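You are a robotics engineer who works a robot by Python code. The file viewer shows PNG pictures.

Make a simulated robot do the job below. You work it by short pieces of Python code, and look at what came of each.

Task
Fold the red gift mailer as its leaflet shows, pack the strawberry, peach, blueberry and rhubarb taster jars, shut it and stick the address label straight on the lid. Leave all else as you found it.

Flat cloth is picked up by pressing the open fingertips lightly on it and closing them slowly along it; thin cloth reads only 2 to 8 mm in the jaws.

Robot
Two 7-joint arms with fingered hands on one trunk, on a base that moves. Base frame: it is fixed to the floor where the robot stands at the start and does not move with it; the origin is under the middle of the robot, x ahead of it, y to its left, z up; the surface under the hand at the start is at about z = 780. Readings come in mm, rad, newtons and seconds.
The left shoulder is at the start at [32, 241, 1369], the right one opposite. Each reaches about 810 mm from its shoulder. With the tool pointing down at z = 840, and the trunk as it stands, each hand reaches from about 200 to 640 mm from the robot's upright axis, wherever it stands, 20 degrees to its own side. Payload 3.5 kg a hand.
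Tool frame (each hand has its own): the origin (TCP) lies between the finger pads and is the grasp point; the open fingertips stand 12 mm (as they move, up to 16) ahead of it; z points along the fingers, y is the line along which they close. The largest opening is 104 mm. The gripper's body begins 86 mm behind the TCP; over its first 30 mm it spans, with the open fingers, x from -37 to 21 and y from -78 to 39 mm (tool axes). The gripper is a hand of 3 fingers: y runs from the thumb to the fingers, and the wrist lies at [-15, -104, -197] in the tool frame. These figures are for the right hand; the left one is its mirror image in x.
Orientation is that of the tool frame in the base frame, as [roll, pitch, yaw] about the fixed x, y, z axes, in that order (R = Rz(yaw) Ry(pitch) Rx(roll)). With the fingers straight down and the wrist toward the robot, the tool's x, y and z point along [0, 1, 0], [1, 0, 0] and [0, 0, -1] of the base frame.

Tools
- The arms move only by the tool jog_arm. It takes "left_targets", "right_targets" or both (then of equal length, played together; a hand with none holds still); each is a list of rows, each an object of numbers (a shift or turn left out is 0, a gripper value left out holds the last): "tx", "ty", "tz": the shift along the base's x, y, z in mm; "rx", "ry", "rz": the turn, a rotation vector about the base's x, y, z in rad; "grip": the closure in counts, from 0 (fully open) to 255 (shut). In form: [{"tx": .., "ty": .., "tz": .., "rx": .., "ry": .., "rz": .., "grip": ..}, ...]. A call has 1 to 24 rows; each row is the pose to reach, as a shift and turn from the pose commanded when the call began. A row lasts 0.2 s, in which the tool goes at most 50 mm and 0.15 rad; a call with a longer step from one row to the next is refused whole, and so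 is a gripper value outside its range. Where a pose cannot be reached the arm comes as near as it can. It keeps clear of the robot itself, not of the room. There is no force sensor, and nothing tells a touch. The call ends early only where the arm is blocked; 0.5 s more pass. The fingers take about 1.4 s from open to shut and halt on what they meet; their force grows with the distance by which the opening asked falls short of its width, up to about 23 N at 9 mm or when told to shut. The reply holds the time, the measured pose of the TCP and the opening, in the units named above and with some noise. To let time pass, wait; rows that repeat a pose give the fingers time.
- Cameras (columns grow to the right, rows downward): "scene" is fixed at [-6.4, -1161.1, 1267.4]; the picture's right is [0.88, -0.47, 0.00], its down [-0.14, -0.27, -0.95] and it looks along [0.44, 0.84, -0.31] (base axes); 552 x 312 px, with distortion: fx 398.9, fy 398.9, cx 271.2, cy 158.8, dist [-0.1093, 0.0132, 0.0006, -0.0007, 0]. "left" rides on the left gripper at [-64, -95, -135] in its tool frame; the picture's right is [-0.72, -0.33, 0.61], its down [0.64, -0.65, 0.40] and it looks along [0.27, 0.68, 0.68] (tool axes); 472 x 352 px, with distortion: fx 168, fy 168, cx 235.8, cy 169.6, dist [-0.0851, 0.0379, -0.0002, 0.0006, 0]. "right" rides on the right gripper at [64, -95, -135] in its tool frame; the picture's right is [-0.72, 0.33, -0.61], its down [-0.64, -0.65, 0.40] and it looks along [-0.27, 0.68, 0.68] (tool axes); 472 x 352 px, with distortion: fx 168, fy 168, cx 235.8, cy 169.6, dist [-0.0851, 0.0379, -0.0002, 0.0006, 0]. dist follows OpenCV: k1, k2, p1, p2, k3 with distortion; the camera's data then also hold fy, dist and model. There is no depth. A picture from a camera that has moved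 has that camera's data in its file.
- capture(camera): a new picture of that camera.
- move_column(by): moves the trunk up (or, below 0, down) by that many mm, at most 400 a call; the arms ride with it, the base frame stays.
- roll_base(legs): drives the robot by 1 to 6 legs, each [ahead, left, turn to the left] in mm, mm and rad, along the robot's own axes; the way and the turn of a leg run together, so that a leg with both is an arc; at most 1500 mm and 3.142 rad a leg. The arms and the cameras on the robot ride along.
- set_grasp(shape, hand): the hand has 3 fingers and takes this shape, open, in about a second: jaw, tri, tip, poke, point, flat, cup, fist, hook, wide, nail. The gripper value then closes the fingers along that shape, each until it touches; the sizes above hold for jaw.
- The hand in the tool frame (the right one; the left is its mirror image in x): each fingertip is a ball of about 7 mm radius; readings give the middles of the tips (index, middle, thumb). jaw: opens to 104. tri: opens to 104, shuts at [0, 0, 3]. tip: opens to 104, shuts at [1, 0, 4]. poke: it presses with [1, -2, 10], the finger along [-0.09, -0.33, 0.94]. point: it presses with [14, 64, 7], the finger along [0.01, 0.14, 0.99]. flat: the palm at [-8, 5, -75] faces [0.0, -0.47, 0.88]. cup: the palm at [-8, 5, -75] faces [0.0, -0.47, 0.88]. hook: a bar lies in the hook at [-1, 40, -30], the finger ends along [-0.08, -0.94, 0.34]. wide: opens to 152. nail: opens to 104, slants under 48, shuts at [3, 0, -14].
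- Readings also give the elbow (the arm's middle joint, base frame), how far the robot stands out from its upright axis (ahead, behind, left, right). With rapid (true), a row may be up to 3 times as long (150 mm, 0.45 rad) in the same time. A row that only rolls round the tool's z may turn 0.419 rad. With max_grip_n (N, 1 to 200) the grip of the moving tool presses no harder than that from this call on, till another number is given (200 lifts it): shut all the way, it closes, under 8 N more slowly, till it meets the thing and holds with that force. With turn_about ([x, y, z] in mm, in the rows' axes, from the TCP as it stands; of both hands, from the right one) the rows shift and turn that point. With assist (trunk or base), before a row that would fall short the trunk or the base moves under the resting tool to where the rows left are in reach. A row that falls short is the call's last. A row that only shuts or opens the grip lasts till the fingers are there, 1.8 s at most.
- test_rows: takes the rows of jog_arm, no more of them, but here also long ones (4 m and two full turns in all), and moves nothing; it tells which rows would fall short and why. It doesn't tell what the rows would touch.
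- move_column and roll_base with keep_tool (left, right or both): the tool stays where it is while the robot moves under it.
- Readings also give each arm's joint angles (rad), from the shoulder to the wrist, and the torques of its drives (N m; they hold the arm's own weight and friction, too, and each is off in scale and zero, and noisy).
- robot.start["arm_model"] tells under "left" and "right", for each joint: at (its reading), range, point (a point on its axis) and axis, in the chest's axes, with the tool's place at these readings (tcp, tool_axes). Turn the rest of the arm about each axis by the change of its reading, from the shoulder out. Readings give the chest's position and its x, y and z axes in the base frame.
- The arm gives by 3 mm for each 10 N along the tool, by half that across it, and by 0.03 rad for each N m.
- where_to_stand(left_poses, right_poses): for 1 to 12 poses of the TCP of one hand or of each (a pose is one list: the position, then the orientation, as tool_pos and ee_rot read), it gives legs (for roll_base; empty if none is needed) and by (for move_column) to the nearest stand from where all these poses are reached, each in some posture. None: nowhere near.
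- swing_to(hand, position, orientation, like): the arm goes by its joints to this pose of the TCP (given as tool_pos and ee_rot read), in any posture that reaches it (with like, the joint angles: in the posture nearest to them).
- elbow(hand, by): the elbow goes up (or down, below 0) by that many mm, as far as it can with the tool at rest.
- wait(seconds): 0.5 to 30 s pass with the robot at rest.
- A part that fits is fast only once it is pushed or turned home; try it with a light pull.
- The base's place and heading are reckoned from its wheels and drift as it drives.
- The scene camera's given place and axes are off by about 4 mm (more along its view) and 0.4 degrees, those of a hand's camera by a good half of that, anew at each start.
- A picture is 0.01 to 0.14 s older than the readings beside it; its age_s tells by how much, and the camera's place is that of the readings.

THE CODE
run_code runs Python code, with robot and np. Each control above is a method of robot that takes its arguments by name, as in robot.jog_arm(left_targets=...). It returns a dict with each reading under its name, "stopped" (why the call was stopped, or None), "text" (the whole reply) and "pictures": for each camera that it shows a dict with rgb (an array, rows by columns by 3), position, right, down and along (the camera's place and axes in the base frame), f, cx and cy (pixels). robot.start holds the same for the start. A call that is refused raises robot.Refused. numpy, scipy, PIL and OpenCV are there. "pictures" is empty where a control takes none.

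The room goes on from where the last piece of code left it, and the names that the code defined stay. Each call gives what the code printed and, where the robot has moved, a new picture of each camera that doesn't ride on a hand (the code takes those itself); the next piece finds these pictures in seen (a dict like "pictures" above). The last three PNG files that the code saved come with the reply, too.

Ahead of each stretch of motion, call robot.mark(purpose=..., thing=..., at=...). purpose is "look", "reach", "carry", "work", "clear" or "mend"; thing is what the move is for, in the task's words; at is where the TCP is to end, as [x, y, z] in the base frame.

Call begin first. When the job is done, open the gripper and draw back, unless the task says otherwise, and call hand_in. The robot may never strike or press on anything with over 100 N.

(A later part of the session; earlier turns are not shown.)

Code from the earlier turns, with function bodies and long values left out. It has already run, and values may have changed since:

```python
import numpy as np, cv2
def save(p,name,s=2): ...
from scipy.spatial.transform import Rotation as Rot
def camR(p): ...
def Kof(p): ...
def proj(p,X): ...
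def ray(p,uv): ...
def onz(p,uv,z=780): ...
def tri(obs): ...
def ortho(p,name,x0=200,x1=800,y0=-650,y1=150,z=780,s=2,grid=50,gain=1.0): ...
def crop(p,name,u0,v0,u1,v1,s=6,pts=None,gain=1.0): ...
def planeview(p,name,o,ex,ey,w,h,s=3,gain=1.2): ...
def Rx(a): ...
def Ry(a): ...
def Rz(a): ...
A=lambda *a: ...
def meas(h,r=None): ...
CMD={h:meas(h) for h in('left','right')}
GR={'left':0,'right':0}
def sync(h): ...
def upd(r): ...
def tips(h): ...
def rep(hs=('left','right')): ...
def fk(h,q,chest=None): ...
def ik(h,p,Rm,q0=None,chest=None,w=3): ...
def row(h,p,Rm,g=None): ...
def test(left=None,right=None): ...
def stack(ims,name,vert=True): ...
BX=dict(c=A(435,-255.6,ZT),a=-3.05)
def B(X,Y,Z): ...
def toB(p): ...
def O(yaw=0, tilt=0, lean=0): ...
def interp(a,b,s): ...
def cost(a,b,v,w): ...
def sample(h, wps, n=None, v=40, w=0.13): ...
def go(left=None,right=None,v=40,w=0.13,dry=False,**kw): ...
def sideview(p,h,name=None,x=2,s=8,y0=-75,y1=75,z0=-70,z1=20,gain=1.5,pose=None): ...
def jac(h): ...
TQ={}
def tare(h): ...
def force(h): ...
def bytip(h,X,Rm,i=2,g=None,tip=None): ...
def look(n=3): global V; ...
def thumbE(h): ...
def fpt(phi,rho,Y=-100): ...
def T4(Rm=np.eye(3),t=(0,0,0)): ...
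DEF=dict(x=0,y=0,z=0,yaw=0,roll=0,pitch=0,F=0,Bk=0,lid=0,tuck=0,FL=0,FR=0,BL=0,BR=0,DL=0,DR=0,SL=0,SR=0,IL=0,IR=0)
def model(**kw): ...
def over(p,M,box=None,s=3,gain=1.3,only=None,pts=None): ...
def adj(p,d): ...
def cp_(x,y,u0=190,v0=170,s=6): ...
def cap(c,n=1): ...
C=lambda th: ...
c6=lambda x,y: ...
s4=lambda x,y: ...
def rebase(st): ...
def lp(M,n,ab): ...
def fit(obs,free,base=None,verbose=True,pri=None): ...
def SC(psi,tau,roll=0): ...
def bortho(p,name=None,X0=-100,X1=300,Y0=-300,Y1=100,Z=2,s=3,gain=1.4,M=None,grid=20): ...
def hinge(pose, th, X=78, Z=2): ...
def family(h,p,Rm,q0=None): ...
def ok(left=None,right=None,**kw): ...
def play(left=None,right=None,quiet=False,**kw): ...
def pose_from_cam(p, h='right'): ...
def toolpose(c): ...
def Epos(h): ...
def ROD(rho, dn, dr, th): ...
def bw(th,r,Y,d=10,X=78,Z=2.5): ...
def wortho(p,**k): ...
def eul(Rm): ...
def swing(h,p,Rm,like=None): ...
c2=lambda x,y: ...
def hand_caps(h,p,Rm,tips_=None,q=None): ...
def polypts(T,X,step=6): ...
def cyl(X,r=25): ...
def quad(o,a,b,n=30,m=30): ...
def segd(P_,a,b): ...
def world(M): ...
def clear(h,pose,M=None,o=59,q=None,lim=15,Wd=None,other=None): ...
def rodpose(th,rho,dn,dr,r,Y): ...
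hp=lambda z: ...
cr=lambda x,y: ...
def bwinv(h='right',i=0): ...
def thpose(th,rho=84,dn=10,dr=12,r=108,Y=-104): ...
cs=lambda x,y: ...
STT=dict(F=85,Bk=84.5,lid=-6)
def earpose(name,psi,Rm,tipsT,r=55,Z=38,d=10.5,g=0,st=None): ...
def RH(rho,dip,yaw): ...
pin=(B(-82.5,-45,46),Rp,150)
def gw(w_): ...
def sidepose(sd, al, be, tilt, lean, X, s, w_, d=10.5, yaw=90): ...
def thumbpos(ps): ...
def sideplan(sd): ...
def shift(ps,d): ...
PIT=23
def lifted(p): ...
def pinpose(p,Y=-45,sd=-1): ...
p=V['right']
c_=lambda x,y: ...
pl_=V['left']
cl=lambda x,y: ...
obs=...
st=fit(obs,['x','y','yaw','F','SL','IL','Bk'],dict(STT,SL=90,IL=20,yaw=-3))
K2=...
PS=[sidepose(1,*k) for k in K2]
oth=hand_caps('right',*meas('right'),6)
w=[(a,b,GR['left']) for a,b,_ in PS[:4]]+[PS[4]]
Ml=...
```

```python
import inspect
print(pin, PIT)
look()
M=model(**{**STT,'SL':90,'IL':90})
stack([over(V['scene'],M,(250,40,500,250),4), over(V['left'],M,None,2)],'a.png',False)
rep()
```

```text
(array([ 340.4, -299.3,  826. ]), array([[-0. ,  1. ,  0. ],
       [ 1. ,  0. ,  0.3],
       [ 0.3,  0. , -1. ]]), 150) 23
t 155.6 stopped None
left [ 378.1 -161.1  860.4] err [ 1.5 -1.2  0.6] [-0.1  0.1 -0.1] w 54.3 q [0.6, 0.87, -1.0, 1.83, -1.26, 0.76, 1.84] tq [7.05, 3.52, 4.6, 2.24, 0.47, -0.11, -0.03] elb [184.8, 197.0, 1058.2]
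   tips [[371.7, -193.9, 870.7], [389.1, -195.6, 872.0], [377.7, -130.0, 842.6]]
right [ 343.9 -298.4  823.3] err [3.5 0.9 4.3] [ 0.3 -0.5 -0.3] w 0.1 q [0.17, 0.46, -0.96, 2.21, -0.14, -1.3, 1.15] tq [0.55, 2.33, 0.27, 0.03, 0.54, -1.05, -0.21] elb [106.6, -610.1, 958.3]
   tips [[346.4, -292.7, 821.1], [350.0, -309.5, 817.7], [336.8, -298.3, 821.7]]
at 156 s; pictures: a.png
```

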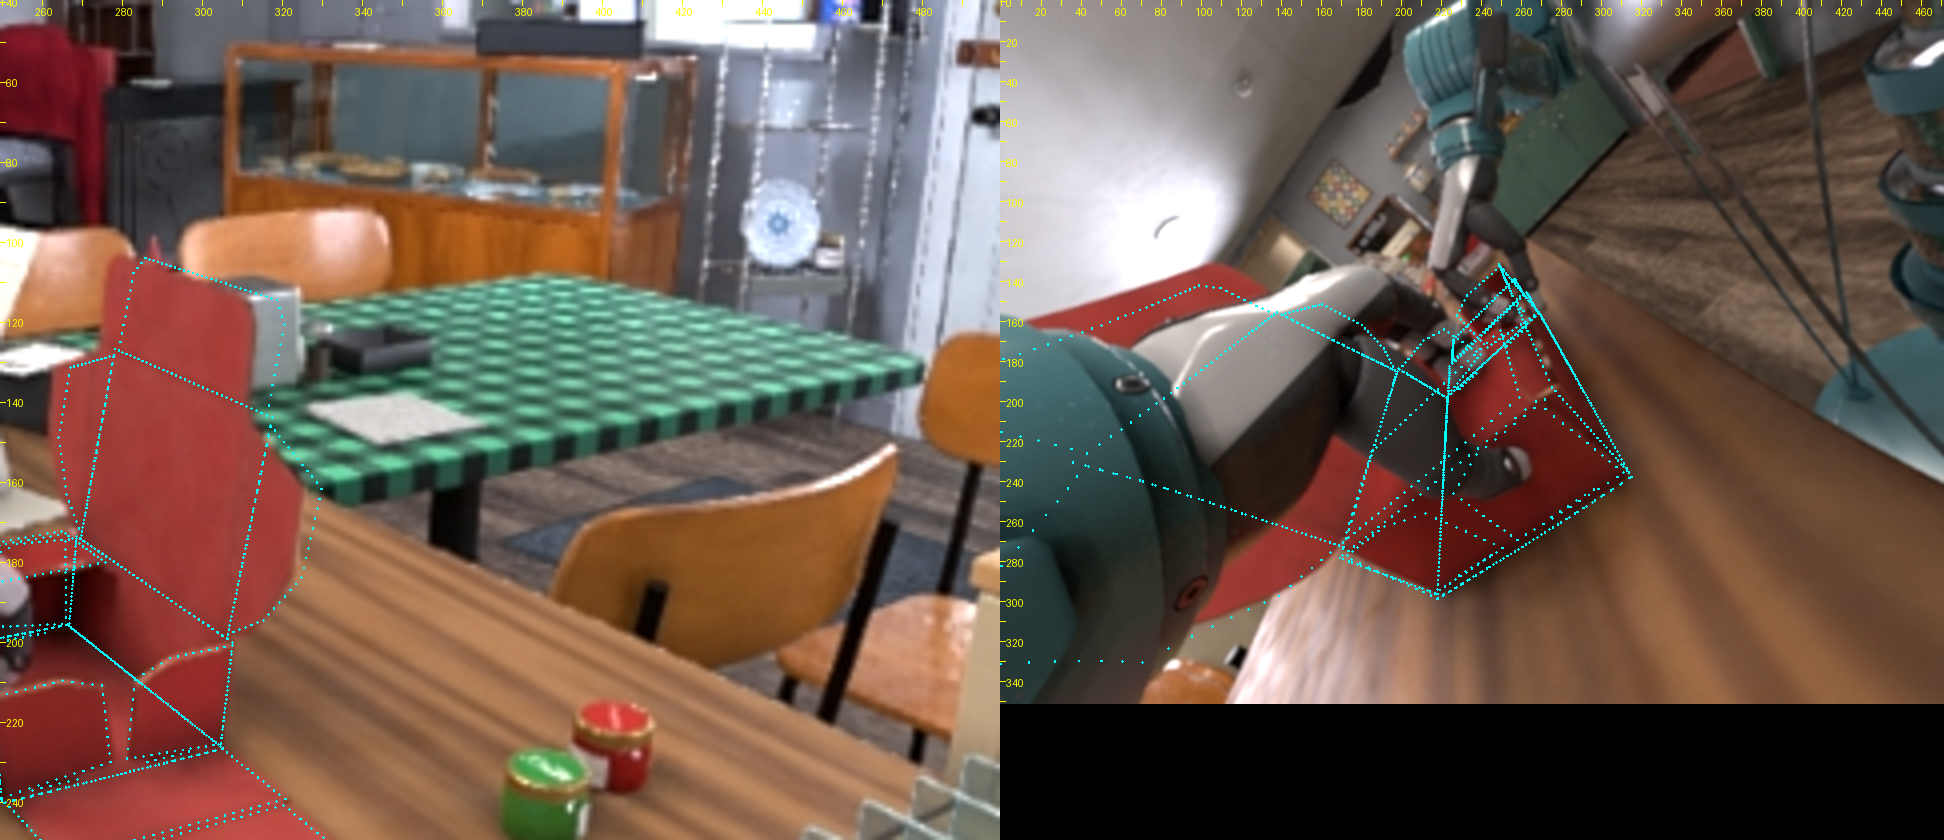

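```python
stack([over(V['scene'],M,(130,90,350,280),5), over(V['right'],M,None,2)],'a.png',False)
for k,ps in list(zip(K2,PS))[4:]:
    Mk=model(**{**STT,'SL':k[0],'IL':k[1]})
    o=k[6]/2+7
    print(k, toB(ps[0]).round(1), round(ps[2]), clear('left',ps,Mk,o=o,lim=6,other=hand_caps('right',*meas('right'),6)))
print(ok(left=PS[5:]))
```

```text
(90, 90, 24, 3, -48, 50, 56) [-50.5  95.1  79.8] 116 {'thumbtip/FL': 1, 'thumbtip/SL': 1, 'idxtip/IL': 2, 'midtip/IL': 3}
(90, 110, 16, 0, -46, 49, 52) [-48.4  94.1  67.1] 126 {'thumbtip/FL': 0, 'thumbtip/SL': 0, 'thumb/FL': 2, 'idxtip/IL': 2, 'midtip/IL': 2, 'thumb/SL': 3}
(90, 130, 9, 0, -44, 48, 44) [-46.4  96.1  54.8] 145 {'thumbtip/FL': -1, 'thumbtip/SL': -1, 'thumb/FL': 1, 'thumb/SL': 1, 'idxtip/IL': 2, 'midtip/IL': 2}
(90, 150, 3, 0, -42, 46, 33) [-44.3 101.7  45.3] 172 {'thumbtip/FL': 0, 'thumbtip/SL': 0, 'thumb/FL': 2, 'thumb/SL': 2, 'idxtip/IL': 2, 'midtip/IL': 2}
(90, 165, 0, 0, -42, 45, 23) [-44.3 106.7  39.6] 197 {'thumbtip/FL': 0, 'thumbtip/SL': 0, 'idxtip/IL': 2, 'midtip/IL': 2, 'thumb/FL': 3, 'thumb/SL': 3, 'idx/IL': 5}
(90, 180, 0, 0, -42, 44, 13) [-44.4 113.   35.5] 221 {'thumbtip/FL': 1, 'thumbtip/SL': 2, 'idxtip/IL': 2, 'idx/IL': 2, 'midtip/IL': 2, 'idxprox/IL': 4, 'thumb/FL': 6}
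True
at 156 s; pictures: scene
```

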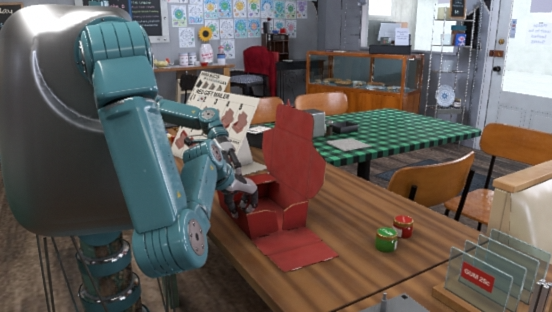

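```python
robot.mark(purpose='work',thing='left side wall, roll the inner panel over',at=[float(x) for x in PS[-1][0]])
rows=PS[5:]
r=play(left=rows)
look()
M=model(**{**STT,'SL':90,'IL':180})
stack([over(V['scene'],M,(190,140,330,260),6), over(V['left'],M,(120,80,360,320),3), over(V['right'],M,(120,80,360,320),3)],'b1.png',False)
rep(['right'])
```

```text
t 157.0 stopped None
left [ 384.  -150.1  827.6] err [ 1.  -8.  12.1] [-1.8 -0.4 -0.4] w 36.5 q [0.82, 0.78, -1.2, 1.83, -1.74, 0.94, 2.36] tq [3.04, 9.99, 0.08, -6.13, -3.23, 1.92, -0.48] elb [228.9, 174.8, 1067.8]
   tips [[377.4, -175.0, 825.3], [393.8, -176.7, 825.8], [383.5, -132.8, 826.4]]
t 157.0 stopped None
right [ 344.3 -298.5  823.4] err [3.9 0.8 4.4] [ 0.5 -0.6 -0.2] w 0.1 q [0.17, 0.46, -0.96, 2.2, -0.15, -1.3, 1.15] tq [-0.75, 3.01, -0.3, 0.81, 1.0, -1.66, -0.31] elb [104.5, -608.4, 960.3]
   tips [[348.0, -292.5, 821.3], [350.4, -309.5, 817.7], [336.9, -299.6, 820.5]]
at 157 s; pictures: scene
```

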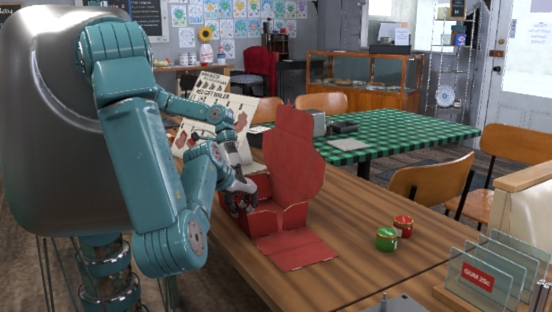

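```python
import os
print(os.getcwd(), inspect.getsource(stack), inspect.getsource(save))
print(LAST['text'])
print([toB(t).round(1) for t in tips('left')], toB(meas('left')[0]))
im=stack([over(V['scene'],M,(190,140,330,260),6), over(V['left'],M,(120,80,360,320),3), over(V['right'],M,(120,80,360,320),3)],'b2.png',False)
```

```text
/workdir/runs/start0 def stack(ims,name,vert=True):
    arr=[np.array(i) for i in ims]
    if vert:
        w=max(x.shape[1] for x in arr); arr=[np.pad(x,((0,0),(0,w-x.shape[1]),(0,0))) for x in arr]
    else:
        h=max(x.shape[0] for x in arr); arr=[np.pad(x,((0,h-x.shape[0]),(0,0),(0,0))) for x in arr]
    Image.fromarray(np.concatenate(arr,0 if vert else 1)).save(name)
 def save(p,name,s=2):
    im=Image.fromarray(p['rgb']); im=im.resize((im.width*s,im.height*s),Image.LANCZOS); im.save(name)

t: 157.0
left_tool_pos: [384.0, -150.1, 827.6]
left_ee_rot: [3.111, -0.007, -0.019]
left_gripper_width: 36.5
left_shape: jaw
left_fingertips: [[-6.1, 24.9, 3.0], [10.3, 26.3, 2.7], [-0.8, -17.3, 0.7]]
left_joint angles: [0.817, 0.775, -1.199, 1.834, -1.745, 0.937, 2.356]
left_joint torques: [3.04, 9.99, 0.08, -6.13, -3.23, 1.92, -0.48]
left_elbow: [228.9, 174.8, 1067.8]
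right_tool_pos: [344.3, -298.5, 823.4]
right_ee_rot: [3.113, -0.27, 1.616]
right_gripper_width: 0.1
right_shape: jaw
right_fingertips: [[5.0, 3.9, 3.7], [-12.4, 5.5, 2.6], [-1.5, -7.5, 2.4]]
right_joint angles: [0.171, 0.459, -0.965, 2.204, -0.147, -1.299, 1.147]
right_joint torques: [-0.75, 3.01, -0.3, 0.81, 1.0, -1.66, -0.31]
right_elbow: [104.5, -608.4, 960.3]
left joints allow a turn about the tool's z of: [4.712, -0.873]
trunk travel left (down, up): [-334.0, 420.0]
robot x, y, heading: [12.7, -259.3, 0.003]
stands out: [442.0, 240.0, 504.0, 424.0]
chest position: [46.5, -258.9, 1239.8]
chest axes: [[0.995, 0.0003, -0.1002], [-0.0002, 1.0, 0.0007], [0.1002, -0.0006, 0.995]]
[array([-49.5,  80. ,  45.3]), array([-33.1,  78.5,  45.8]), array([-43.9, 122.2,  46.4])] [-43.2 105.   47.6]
at 157 s; pictures: none, as the robot has not moved
```

View /workdir/runs/start0/b2.png

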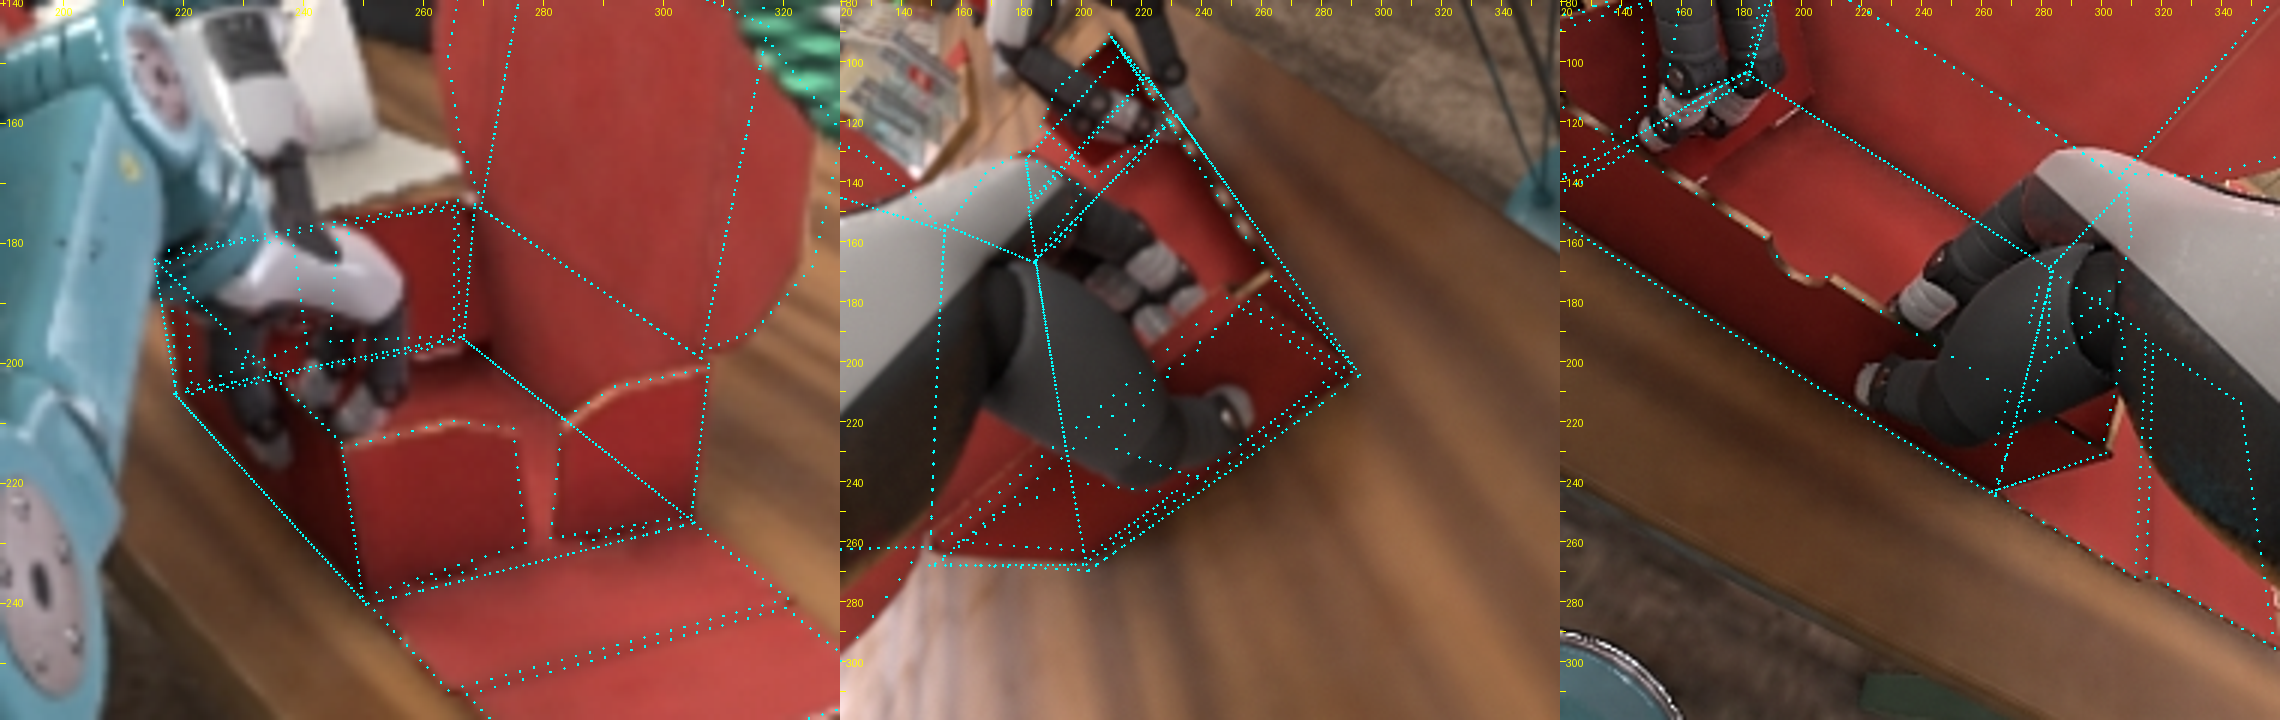

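```python
TQ['left']=np.array([7.05, 3.52, 4.6, 2.24, 0.47, -0.11, -0.03]); print(force('left'))
crop(V['left'],'c1.png',130,80,310,290,6,gain=1.6)
crop(V['right'],'c2.png',90,20,250,180,7,gain=1.5)
crop(V['scene'],'c3.png',205,150,295,235,12,gain=1.5)
```

```text
[-7.2 -7.2 23.2]
at 157 s; pictures: c1.png, c2.png, c3.png
```

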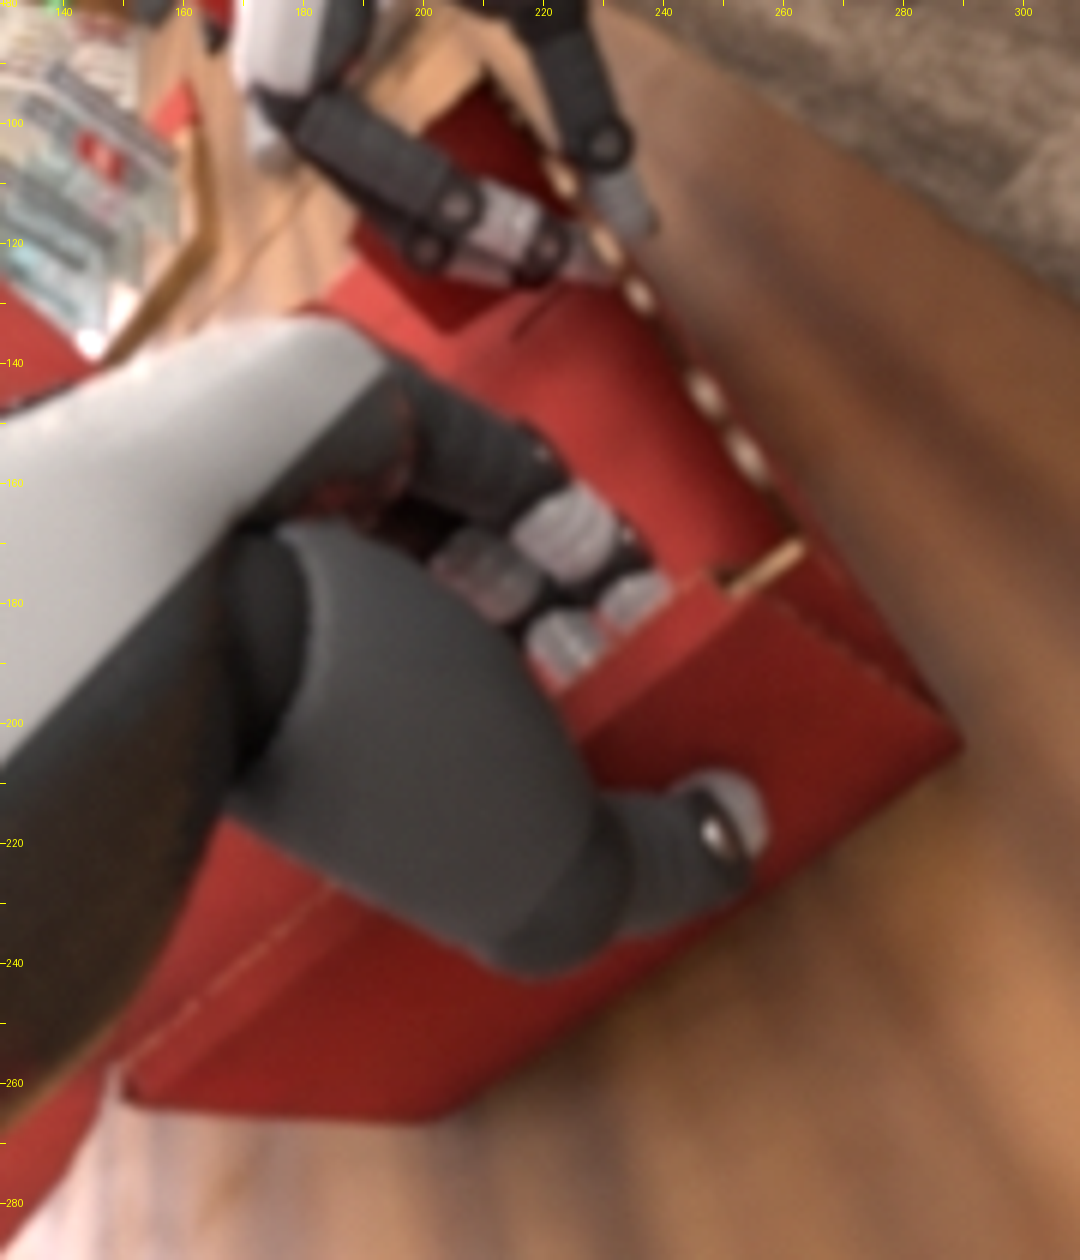

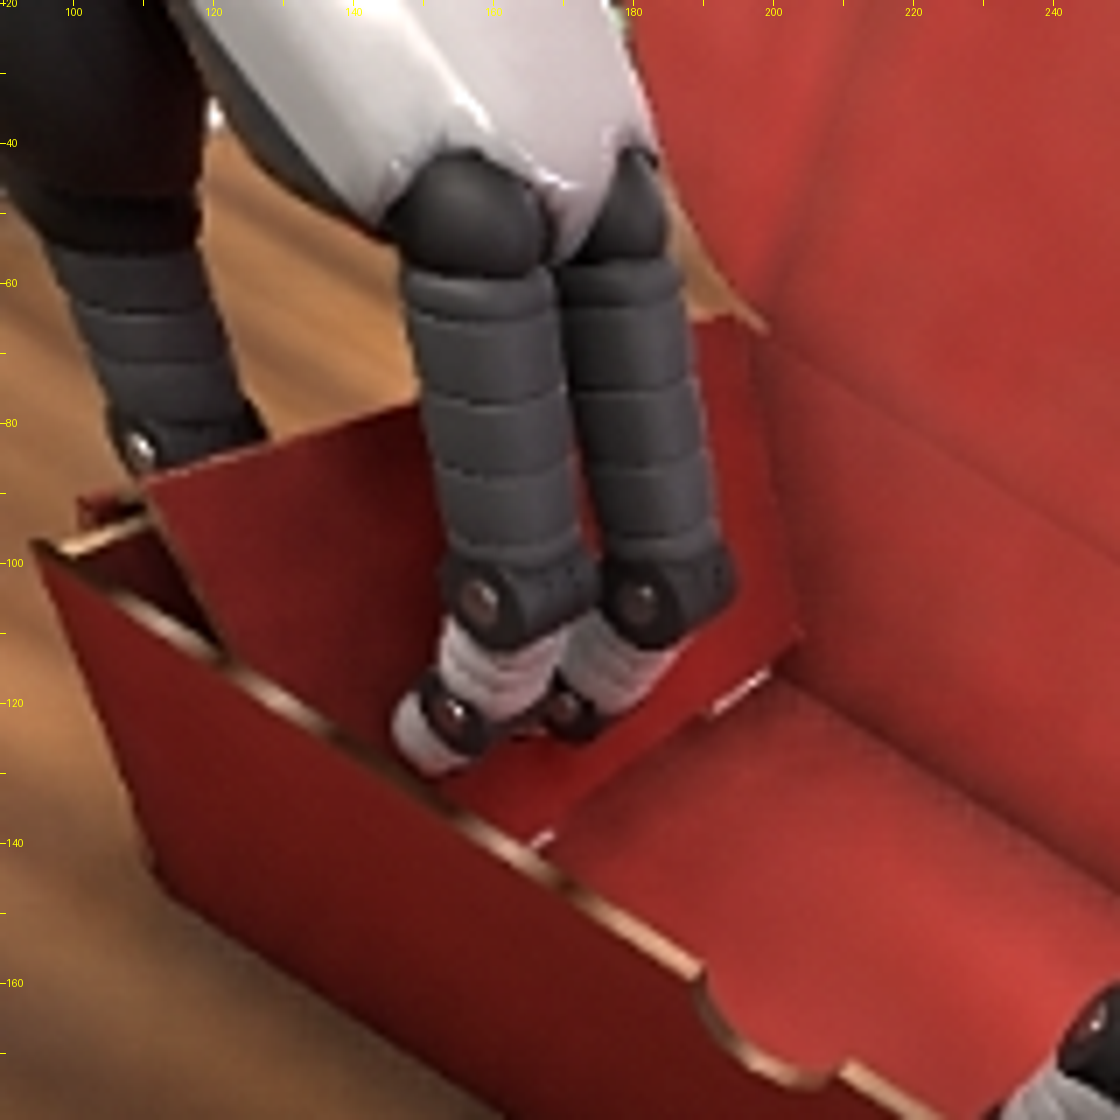

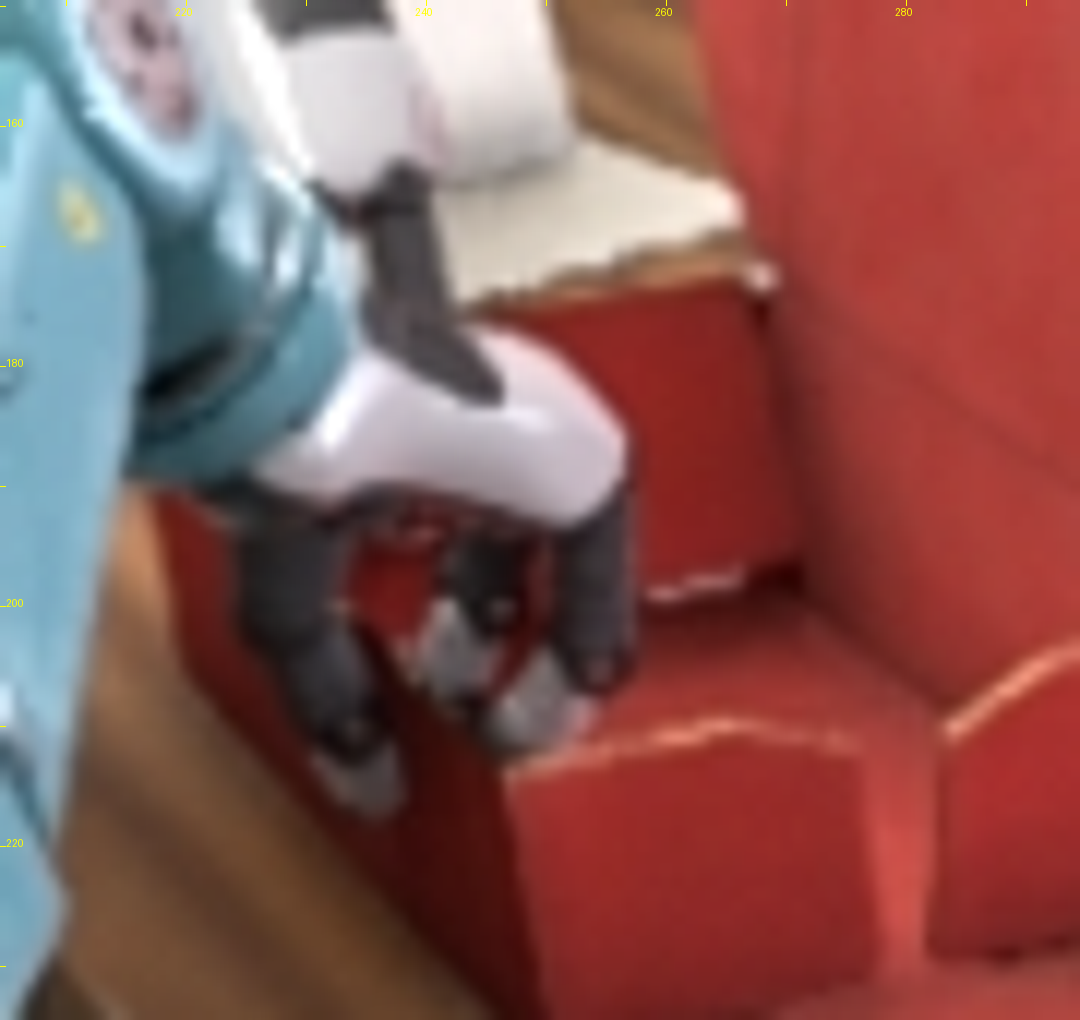

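```python
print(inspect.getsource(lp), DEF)
src=inspect.getsource(model)
src=src.replace("TP=TS@T4(Rx(g*s['I'+n]/2),(0,g*75,0)); TI=TP@T4(Rx(g*s['I'+n]/2),(0,g*6,0));","a1=s['I'+n]/2+s.get('P'+n,0); TP=TS@T4(Rx(g*a1),(0,g*75,0)); TI=TP@T4(Rx(g*(s['I'+n]-a1)),(0,g*6,0)); add('P'+n,TP,[(-77,0),(77,0),(77,g*6),(-77,g*6)]);")
exec(src); MODEL_SRC=src
L_,R_,S_=V['left'],V['right'],V['scene']
cl=lambda x,y:A(130+x/6-.5,80+y/6-.5); cr=lambda x,y:A(90+x/7-.5,20+y/7-.5); cs=lambda x,y:A(205+x/12-.5,150+y/12-.5)
for n,a,b in [('Ftop',cl(803,543),cr(32,541)),('Stopfront',cl(752,588),cr(78,497)),('Itopfront',cl(708,570),cr(143,484)),('Itopback',cl(118,1070),cr(735,315))]:
    t=tri([(L_,a),(R_,b)]); print(n,t, toB(t[0] if isinstance(t,tuple) else t))
```

```text
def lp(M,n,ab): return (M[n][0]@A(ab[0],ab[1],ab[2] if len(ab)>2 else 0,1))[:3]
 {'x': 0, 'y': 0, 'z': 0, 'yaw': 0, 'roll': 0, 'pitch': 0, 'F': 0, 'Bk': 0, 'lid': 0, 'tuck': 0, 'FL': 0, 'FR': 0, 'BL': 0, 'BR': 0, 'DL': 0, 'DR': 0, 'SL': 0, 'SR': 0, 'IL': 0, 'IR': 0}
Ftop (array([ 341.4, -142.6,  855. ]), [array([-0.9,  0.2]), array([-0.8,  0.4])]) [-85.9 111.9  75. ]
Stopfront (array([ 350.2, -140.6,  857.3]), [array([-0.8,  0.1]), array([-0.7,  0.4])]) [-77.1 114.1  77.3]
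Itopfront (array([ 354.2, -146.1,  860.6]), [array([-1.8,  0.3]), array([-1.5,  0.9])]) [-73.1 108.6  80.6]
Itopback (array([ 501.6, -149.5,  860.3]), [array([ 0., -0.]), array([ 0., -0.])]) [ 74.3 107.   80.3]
at 157 s; pictures: none, as the robot has not moved
```

```python
obs=[(L_,'SL',(-77,0,-1.5),cl(963,745)),(L_,'SL',(-77,75,-1.5),cl(752,588)),(L_,'SL',(77,75,-1.5),cl(128,1102)),(L_,'SL',(77,0,-1.5),cl(440,1122)),
(L_,'IL',(-72,0,-1.5),cl(708,570)),(L_,'IL',(72,0,-1.5),cl(118,1070)),(L_,'F',(-73.5,113),cl(803,543)),
(R_,'F',(-73.5,113,-1.5),cr(32,541)),(R_,'F',(0,113,-1.5),cr(158,880)),(R_,'IL',(-72,0,-1.5),cr(143,484)),(R_,'IL',(72,0,-1.5),cr(735,315)),(R_,'IL',(71,74,-1.5),cr(803,632)),(R_,'SL',(-77,75,-1.5),cr(78,497)),(R_,'Bk',(73,113),cr(768,330))]
st=fit(obs,['x','y','yaw','F','Bk','SL','IL','PL'],{**STT,'SL':90,'IL':150})
M=model(**st)
stack([over(V['left'],M,(130,80,310,290),5), over(V['right'],M,(90,20,250,180),6)],'b3.png',False)
for n in ['FL','BL','PL','IL']: print(n,[toB(x).round(1).tolist() for x in M[n][1]])
```

```text
{'F': 84.3, 'Bk': 76.6, 'lid': -6, 'BR': 86, 'FR': 86, 'FL': 85, 'BL': 86, 'SL': 90.6, 'IL': 146.7, 'x': -1.6, 'y': -3.2, 'yaw': -0.8, 'PL': -40.2} res [ 1.8  1.1  0.1  1.4  0.5  0.9 -0.8  1.1 -3.7  0.4 -0.2 -1.7 -1.4  0.5 -0.6  2.2 -1.1  4.  -0.4 -0.5 -0.2 -0.5 -0.1  1.3 -0.7  1.2 -0.1  0.3]
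FL [[-78.2, 110.9, 3.0], [-85.1, 111.0, 71.6], [-37.2, 114.5, 74.4], [-11.3, 116.3, 65.9], [-6.0, 116.2, 12.2]]
BL [[78.4, 108.7, 2.9], [94.4, 108.5, 70.1], [47.4, 112.5, 79.2], [20.6, 114.6, 74.3], [8.1, 114.8, 21.8]]
PL [[-77.0, 113.1, 76.0], [77.0, 110.9, 76.0], [77.0, 107.6, 81.0], [-77.0, 109.7, 81.0]]
IL [[-72.0, 109.7, 81.0], [72.0, 107.7, 81.0], [70.4, 67.7, 18.7], [-71.6, 69.7, 18.7]]
at 157 s; pictures: b3.png
```

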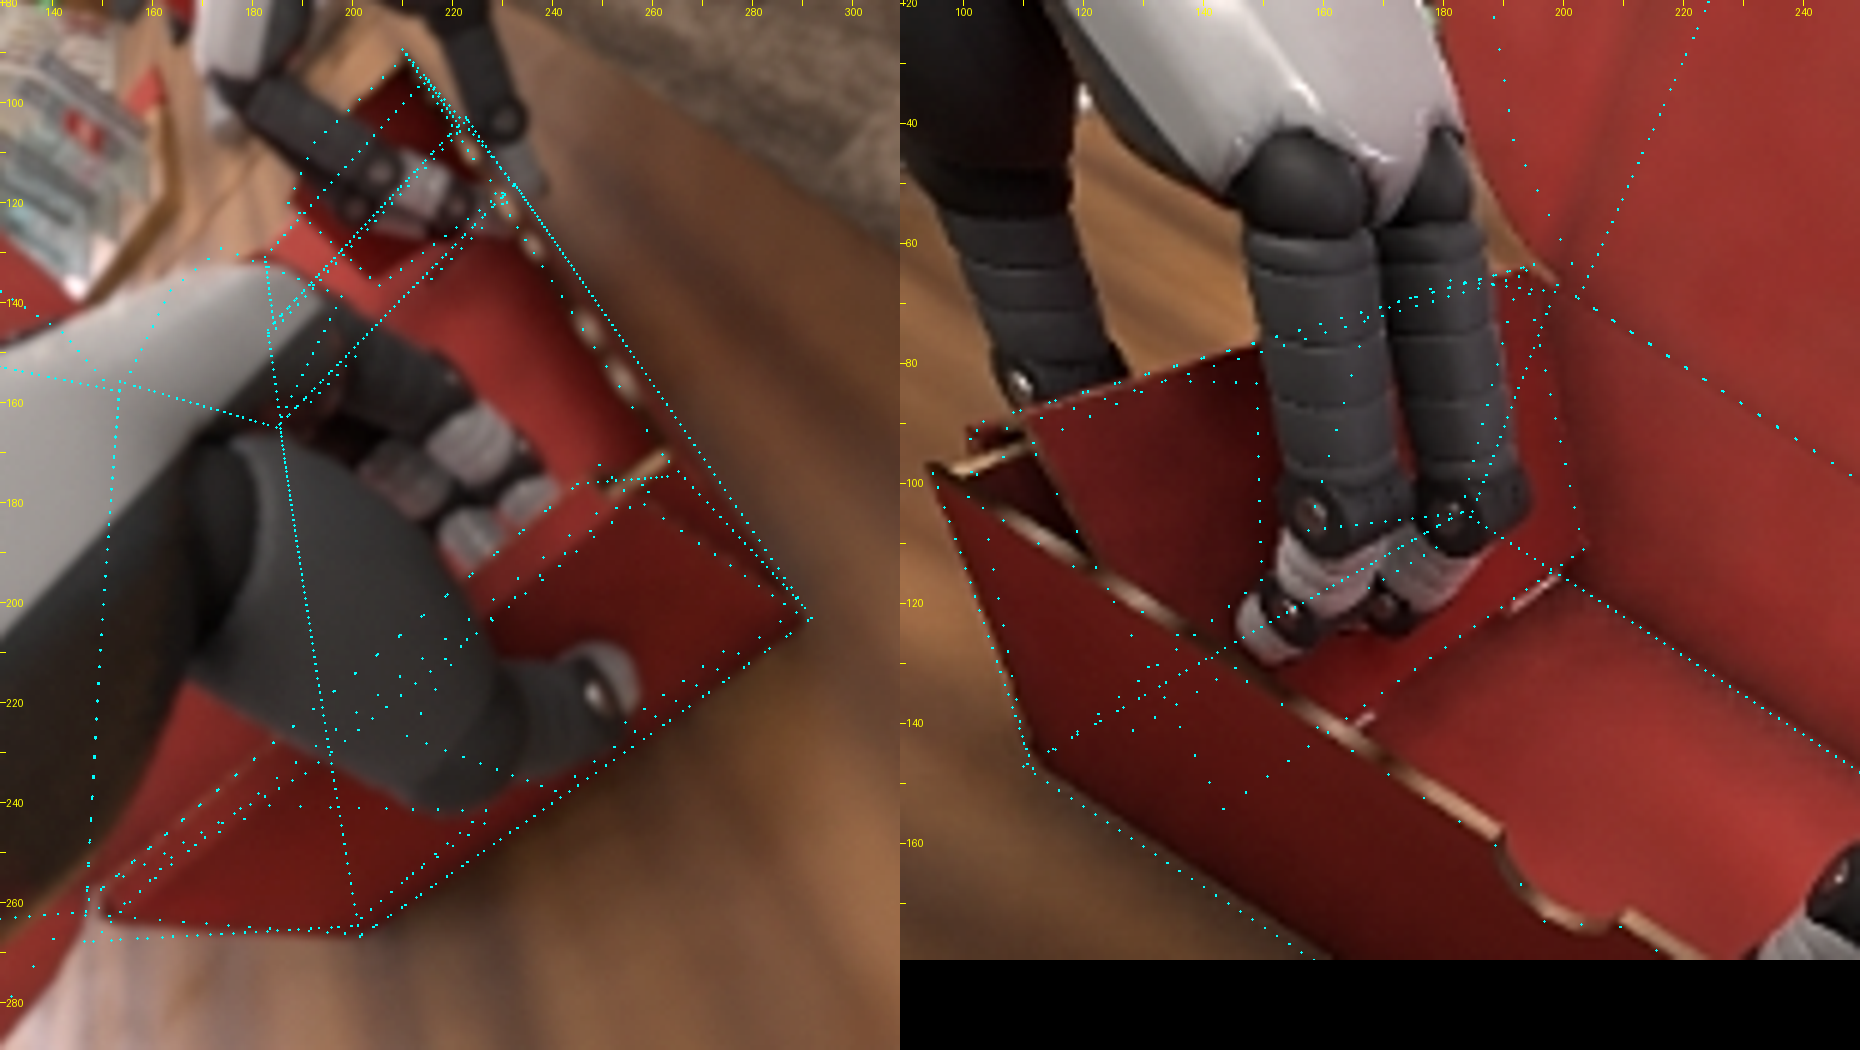

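```python
def about(ps,c,ax,deg):
    Rr=Rot.from_rotvec(np.radians(deg)*np.array(ax)/np.linalg.norm(ax)).as_matrix()
    return (c+Rr@(ps[0]-c),Rr@ps[1])+tuple(ps[2:])
hc=B(-79.6,0,1); ey=Rz(BX['a'])@A(0,1,0)
ps=about(CMD['right']+(255,),hc,ey,7); print(ps[0]-CMD['right'][0], ok(right=[ps]))
robot.mark(purpose='work',thing='front wall, hold it upright under the roll-over',at=[float(x) for x in ps[0]])
go(right=[ps],w=0.07)
rep(['left']); print(force('left'))
look()
stack([crop(V['left'],None,130,80,310,290,5,gain=1.5), crop(V['right'],None,90,20,250,180,6,gain=1.5)],'b3.png',False)
```

```text
[ 4.7 -0.1  0.4] True
t 157.9 stopped None
right [ 344.5 -298.5  823.4] err [-0.6  0.9  4. ] [ 0.5 -0.8 -0.1] w 0.1 q [0.24, 0.44, -0.93, 2.18, 0.03, -1.38, 1.12] tq [2.19, 2.48, 0.82, -0.38, 0.01, -1.04, -0.24] elb [125.3, -607.5, 962.1]
   tips [[347.2, -293.2, 820.4], [348.2, -308.7, 817.2], [335.0, -298.6, 821.3]]
t 157.9 stopped None
left [ 383.9 -149.8  827.5] err [ 0.9 -7.7 12. ] [-1.7 -0.4 -0.3] w 36.8 q [0.81, 0.78, -1.2, 1.83, -1.74, 0.93, 2.35] tq [3.24, 9.35, -0.35, -5.75, -3.13, 2.12, -0.4] elb [228.9, 174.8, 1067.8]
   tips [[377.4, -174.7, 825.2], [393.7, -176.3, 825.7], [383.6, -133.9, 825.8]]
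[-6.6 -6.3 22.9]
at 158 s; pictures: scene, b3.png
```

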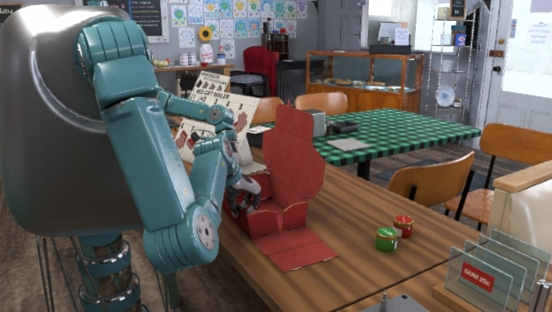

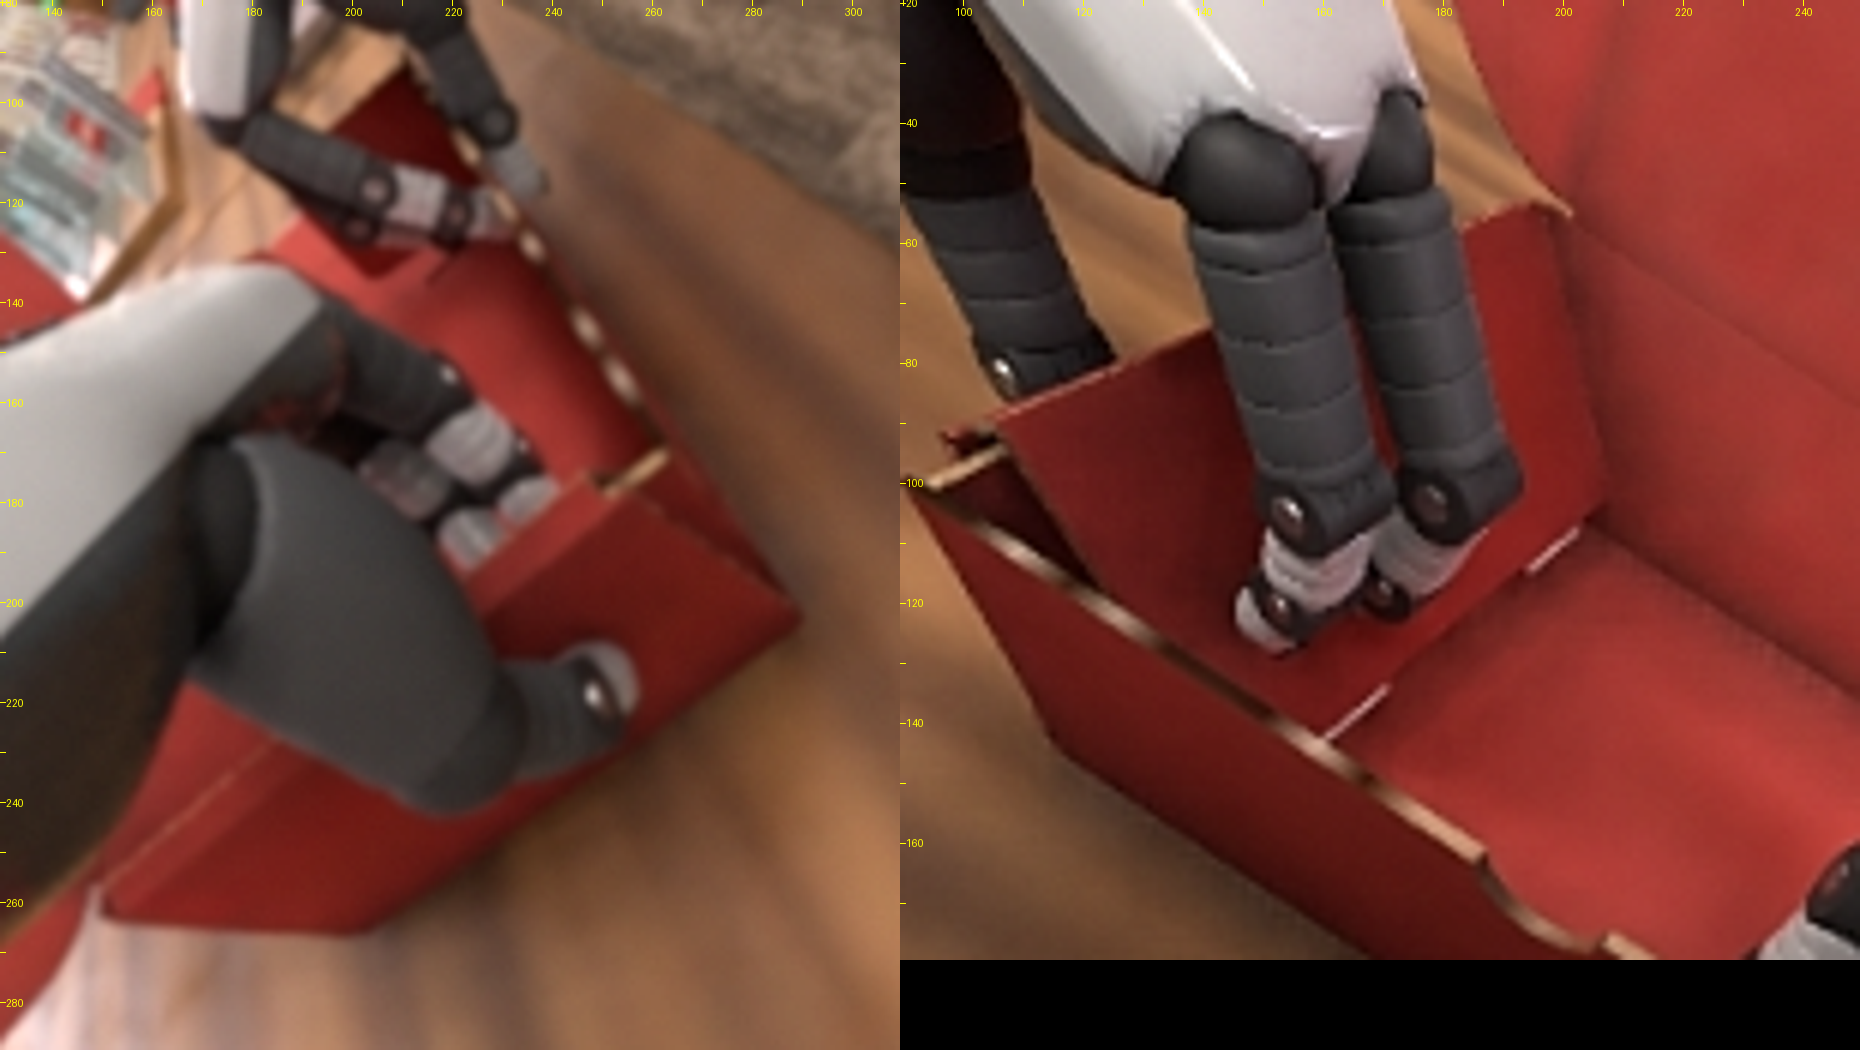

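```python
ps=shift(sidepose(1,90,120,12,0,-45,48,48),(0,-1.5,0))
print(toB(ps[0]),ps[2],ok(left=[ps]))
robot.mark(purpose='mend',thing='left inner panel, ease it to free the wedged ear',at=[float(x) for x in ps[0]])
go(left=[ps],v=15)
rep(['right']); print(force('left'))
look()
stack([crop(V['left'],None,130,80,310,290,5,gain=1.5), crop(V['right'],None,80,10,240,170,6,gain=1.5)],'b3.png',False)
```

```text
[-47.4  93.5  61.3] 135.60975609756096 True
t 159.0 stopped None
left [ 382.5 -161.8  840. ] err [ 2.8 -0.2 -1.3] [ 0.  -0.2 -0.1] w 45.3 q [0.74, 0.81, -1.12, 1.82, -1.54, 0.84, 2.16] tq [8.53, 0.91, 5.11, 4.11, 1.07, -0.59, 0.09] elb [212.5, 185.9, 1063.1]
   tips [[376.5, -192.8, 843.1], [393.3, -193.2, 843.2], [383.2, -135.5, 832.4]]
t 159.0 stopped None
right [ 347.2 -299.2  823.6] err [2.1 0.2 4.2] [ 0.3 -0.5 -0.2] w 0.1 q [0.24, 0.44, -0.93, 2.18, 0.04, -1.38, 1.12] tq [1.89, 1.73, 0.54, -0.29, 0.26, -0.73, -0.18] elb [121.7, -604.4, 960.6]
   tips [[348.2, -293.4, 822.1], [349.4, -309.3, 817.3], [337.7, -299.3, 821.6]]
[-0.   4.3 -3.3]
at 159 s; pictures: scene, b3.png
```

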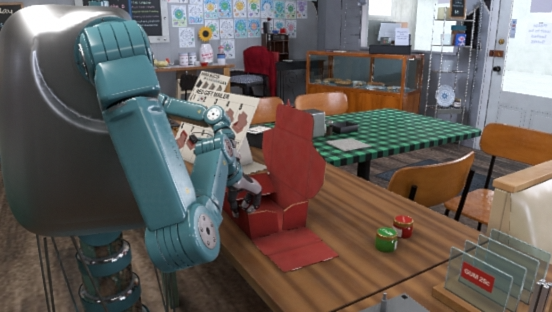

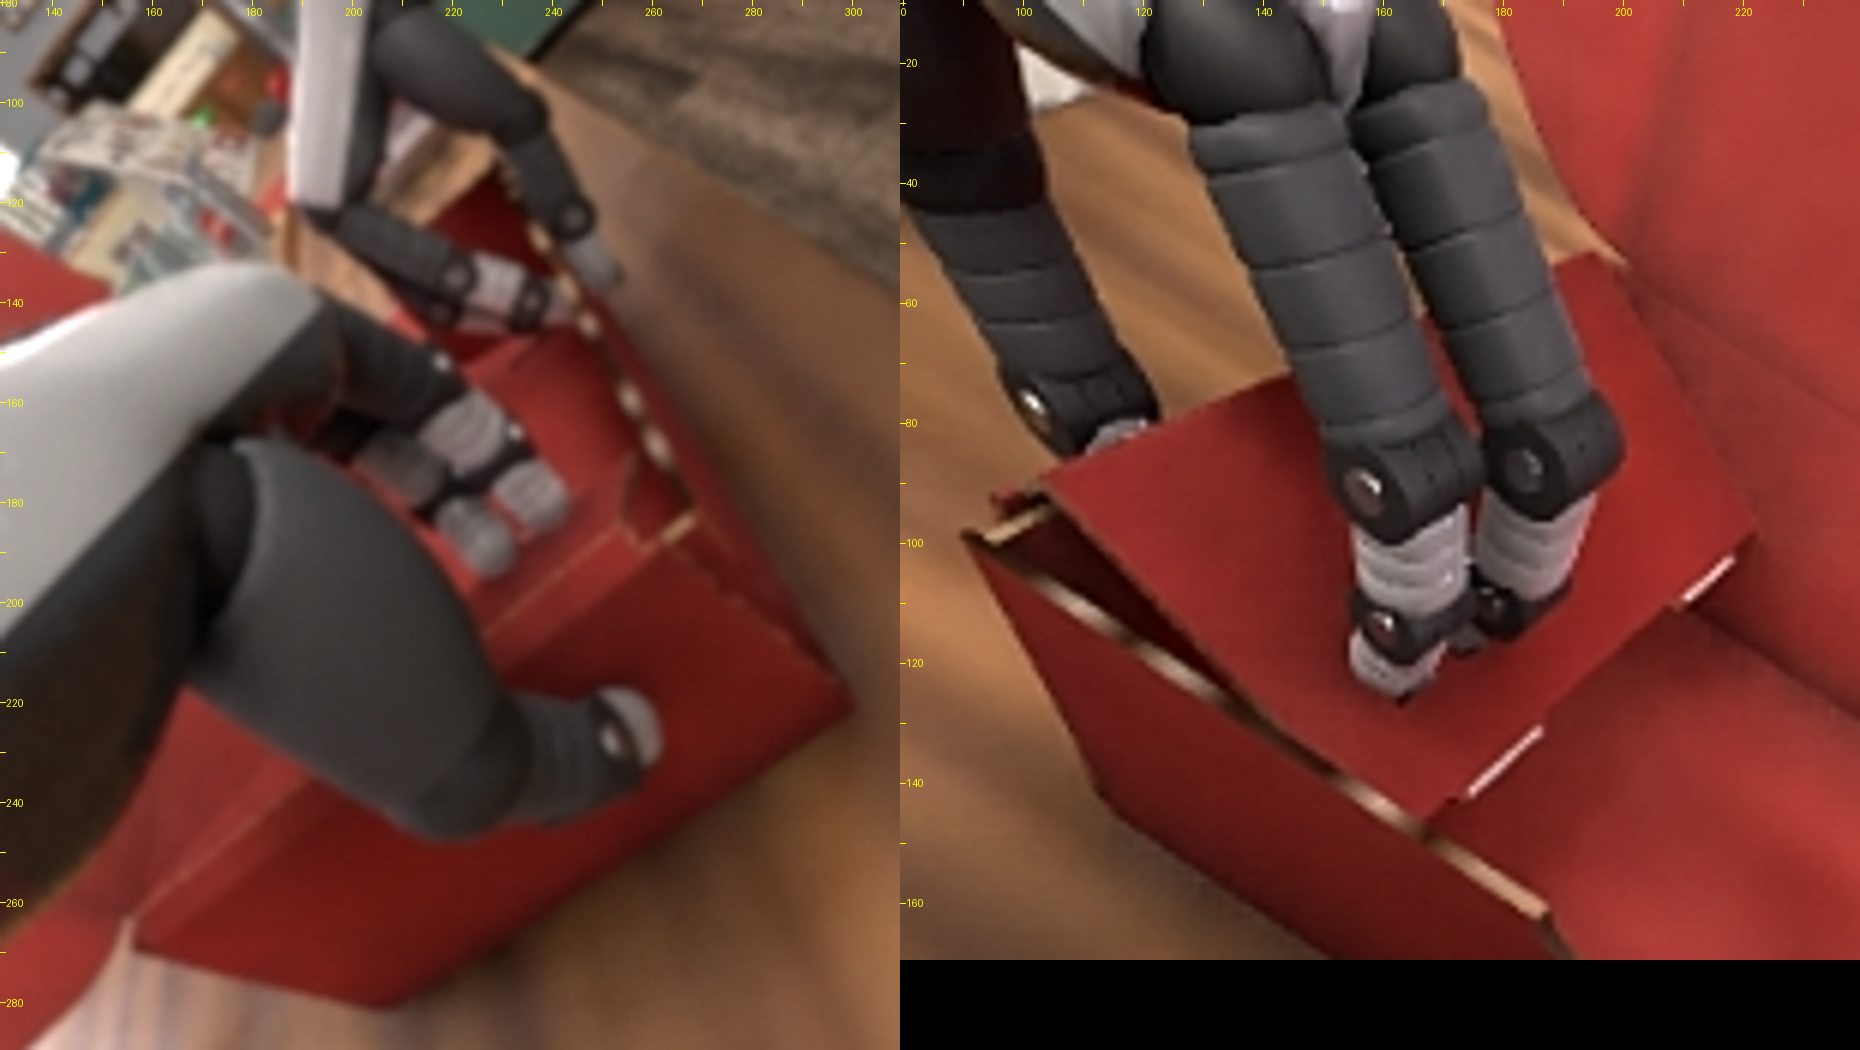

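```python
L_,R_,S_=V['left'],V['right'],V['scene']
cl=lambda x,y:A(130+x/5-.5,80+y/5-.5); cr=lambda x,y:A(80+(x-900)/6-.5,10+y/6-.5)
obs=[(L_,'SL',(-77,0,-1.5),cl(856,708)),(L_,'SL',(-77,75,-1.5),cl(648,548)),(L_,'SL',(77,75,-1.5),cl(131,945)),(L_,'SL',(77,0,-1.5),cl(392,1010)),
(L_,'IL',(-72,0,-1.5),cl(617,521)),(L_,'IL',(72,0,-1.5),cl(127,918)),(L_,'F',(-73.5,113),cl(697,512)),
(R_,'F',(-73.5,113,-1.5),cr(962,537)),(R_,'F',(0,113,-1.5),cr(1105,808)),(R_,'IL',(-72,0,-1.5),cr(1038,476)),(R_,'IL',(72,0,-1.5),cr(1600,250)),(R_,'IL',(71,74,-1.5),cr(1758,528)),(R_,'SL',(-77,75,-1.5),cr(990,496))]
st=fit(obs,['x','y','yaw','F','SL','IL','PL'],{**STT,'SL':90,'IL':120})
for n,a,b in [('Ftop',cl(697,512),cr(962,537)),('Stopfront',cl(648,548),cr(990,496)),('Itopfront',cl(617,521),cr(1038,476)),('Itopback',cl(127,918),cr(1600,250))]:
    t=tri([(L_,a),(R_,b)]); print(n,t, toB(t[0]))
M=model(**st)
stack([over(V['scene'],M,(200,90,340,260),6), over(V['right'],M,(80,10,330,180),4)],'b3.png',False)
crop(V['left'],'c1.png',235,165,285,205,20,gain=1.6)
crop(V['right'],'c2.png',80,75,125,115,20,gain=1.8)
```

```text
{'F': 85.2, 'Bk': 84.5, 'lid': -6, 'BR': 86, 'FR': 86, 'FL': 85, 'BL': 86, 'SL': 90.7, 'IL': 122.1, 'x': -1.9, 'y': -4.4, 'yaw': -1.0, 'PL': -25.7} res [ 1.1  0.5  1.8 -0.3  0.7  1.3 -1.2  0.9 -2.8  0.8 -0.  -1.7 -1.6 -0.  -0.9  1.1 -0.3  2.6  0.5 -1.1 -0.3  0.1  0.5  0.9 -0.3 -0.1]
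Ftop (array([ 342.5, -143.9,  854. ]), [array([-0.6,  0.2]), array([-0.5,  0.3])]) [-84.8 110.7  74. ]
Stopfront (array([ 351.1, -141.4,  856.4]), [array([ 0.8, -0.2]), array([ 0.6, -0.5])]) [-76.2 113.2  76.4]
Itopfront (array([ 353.7, -147.2,  861.1]), [array([-0.8,  0.2]), array([-0.6,  0.5])]) [-73.5 107.5  81.1]
Itopback (array([ 501.2, -150.6,  861.1]), [array([-0.3, -0. ]), array([-0.1,  0.2])]) [ 73.9 105.9  81.1]
at 159 s; pictures: b3.png, c1.png, c2.png
```

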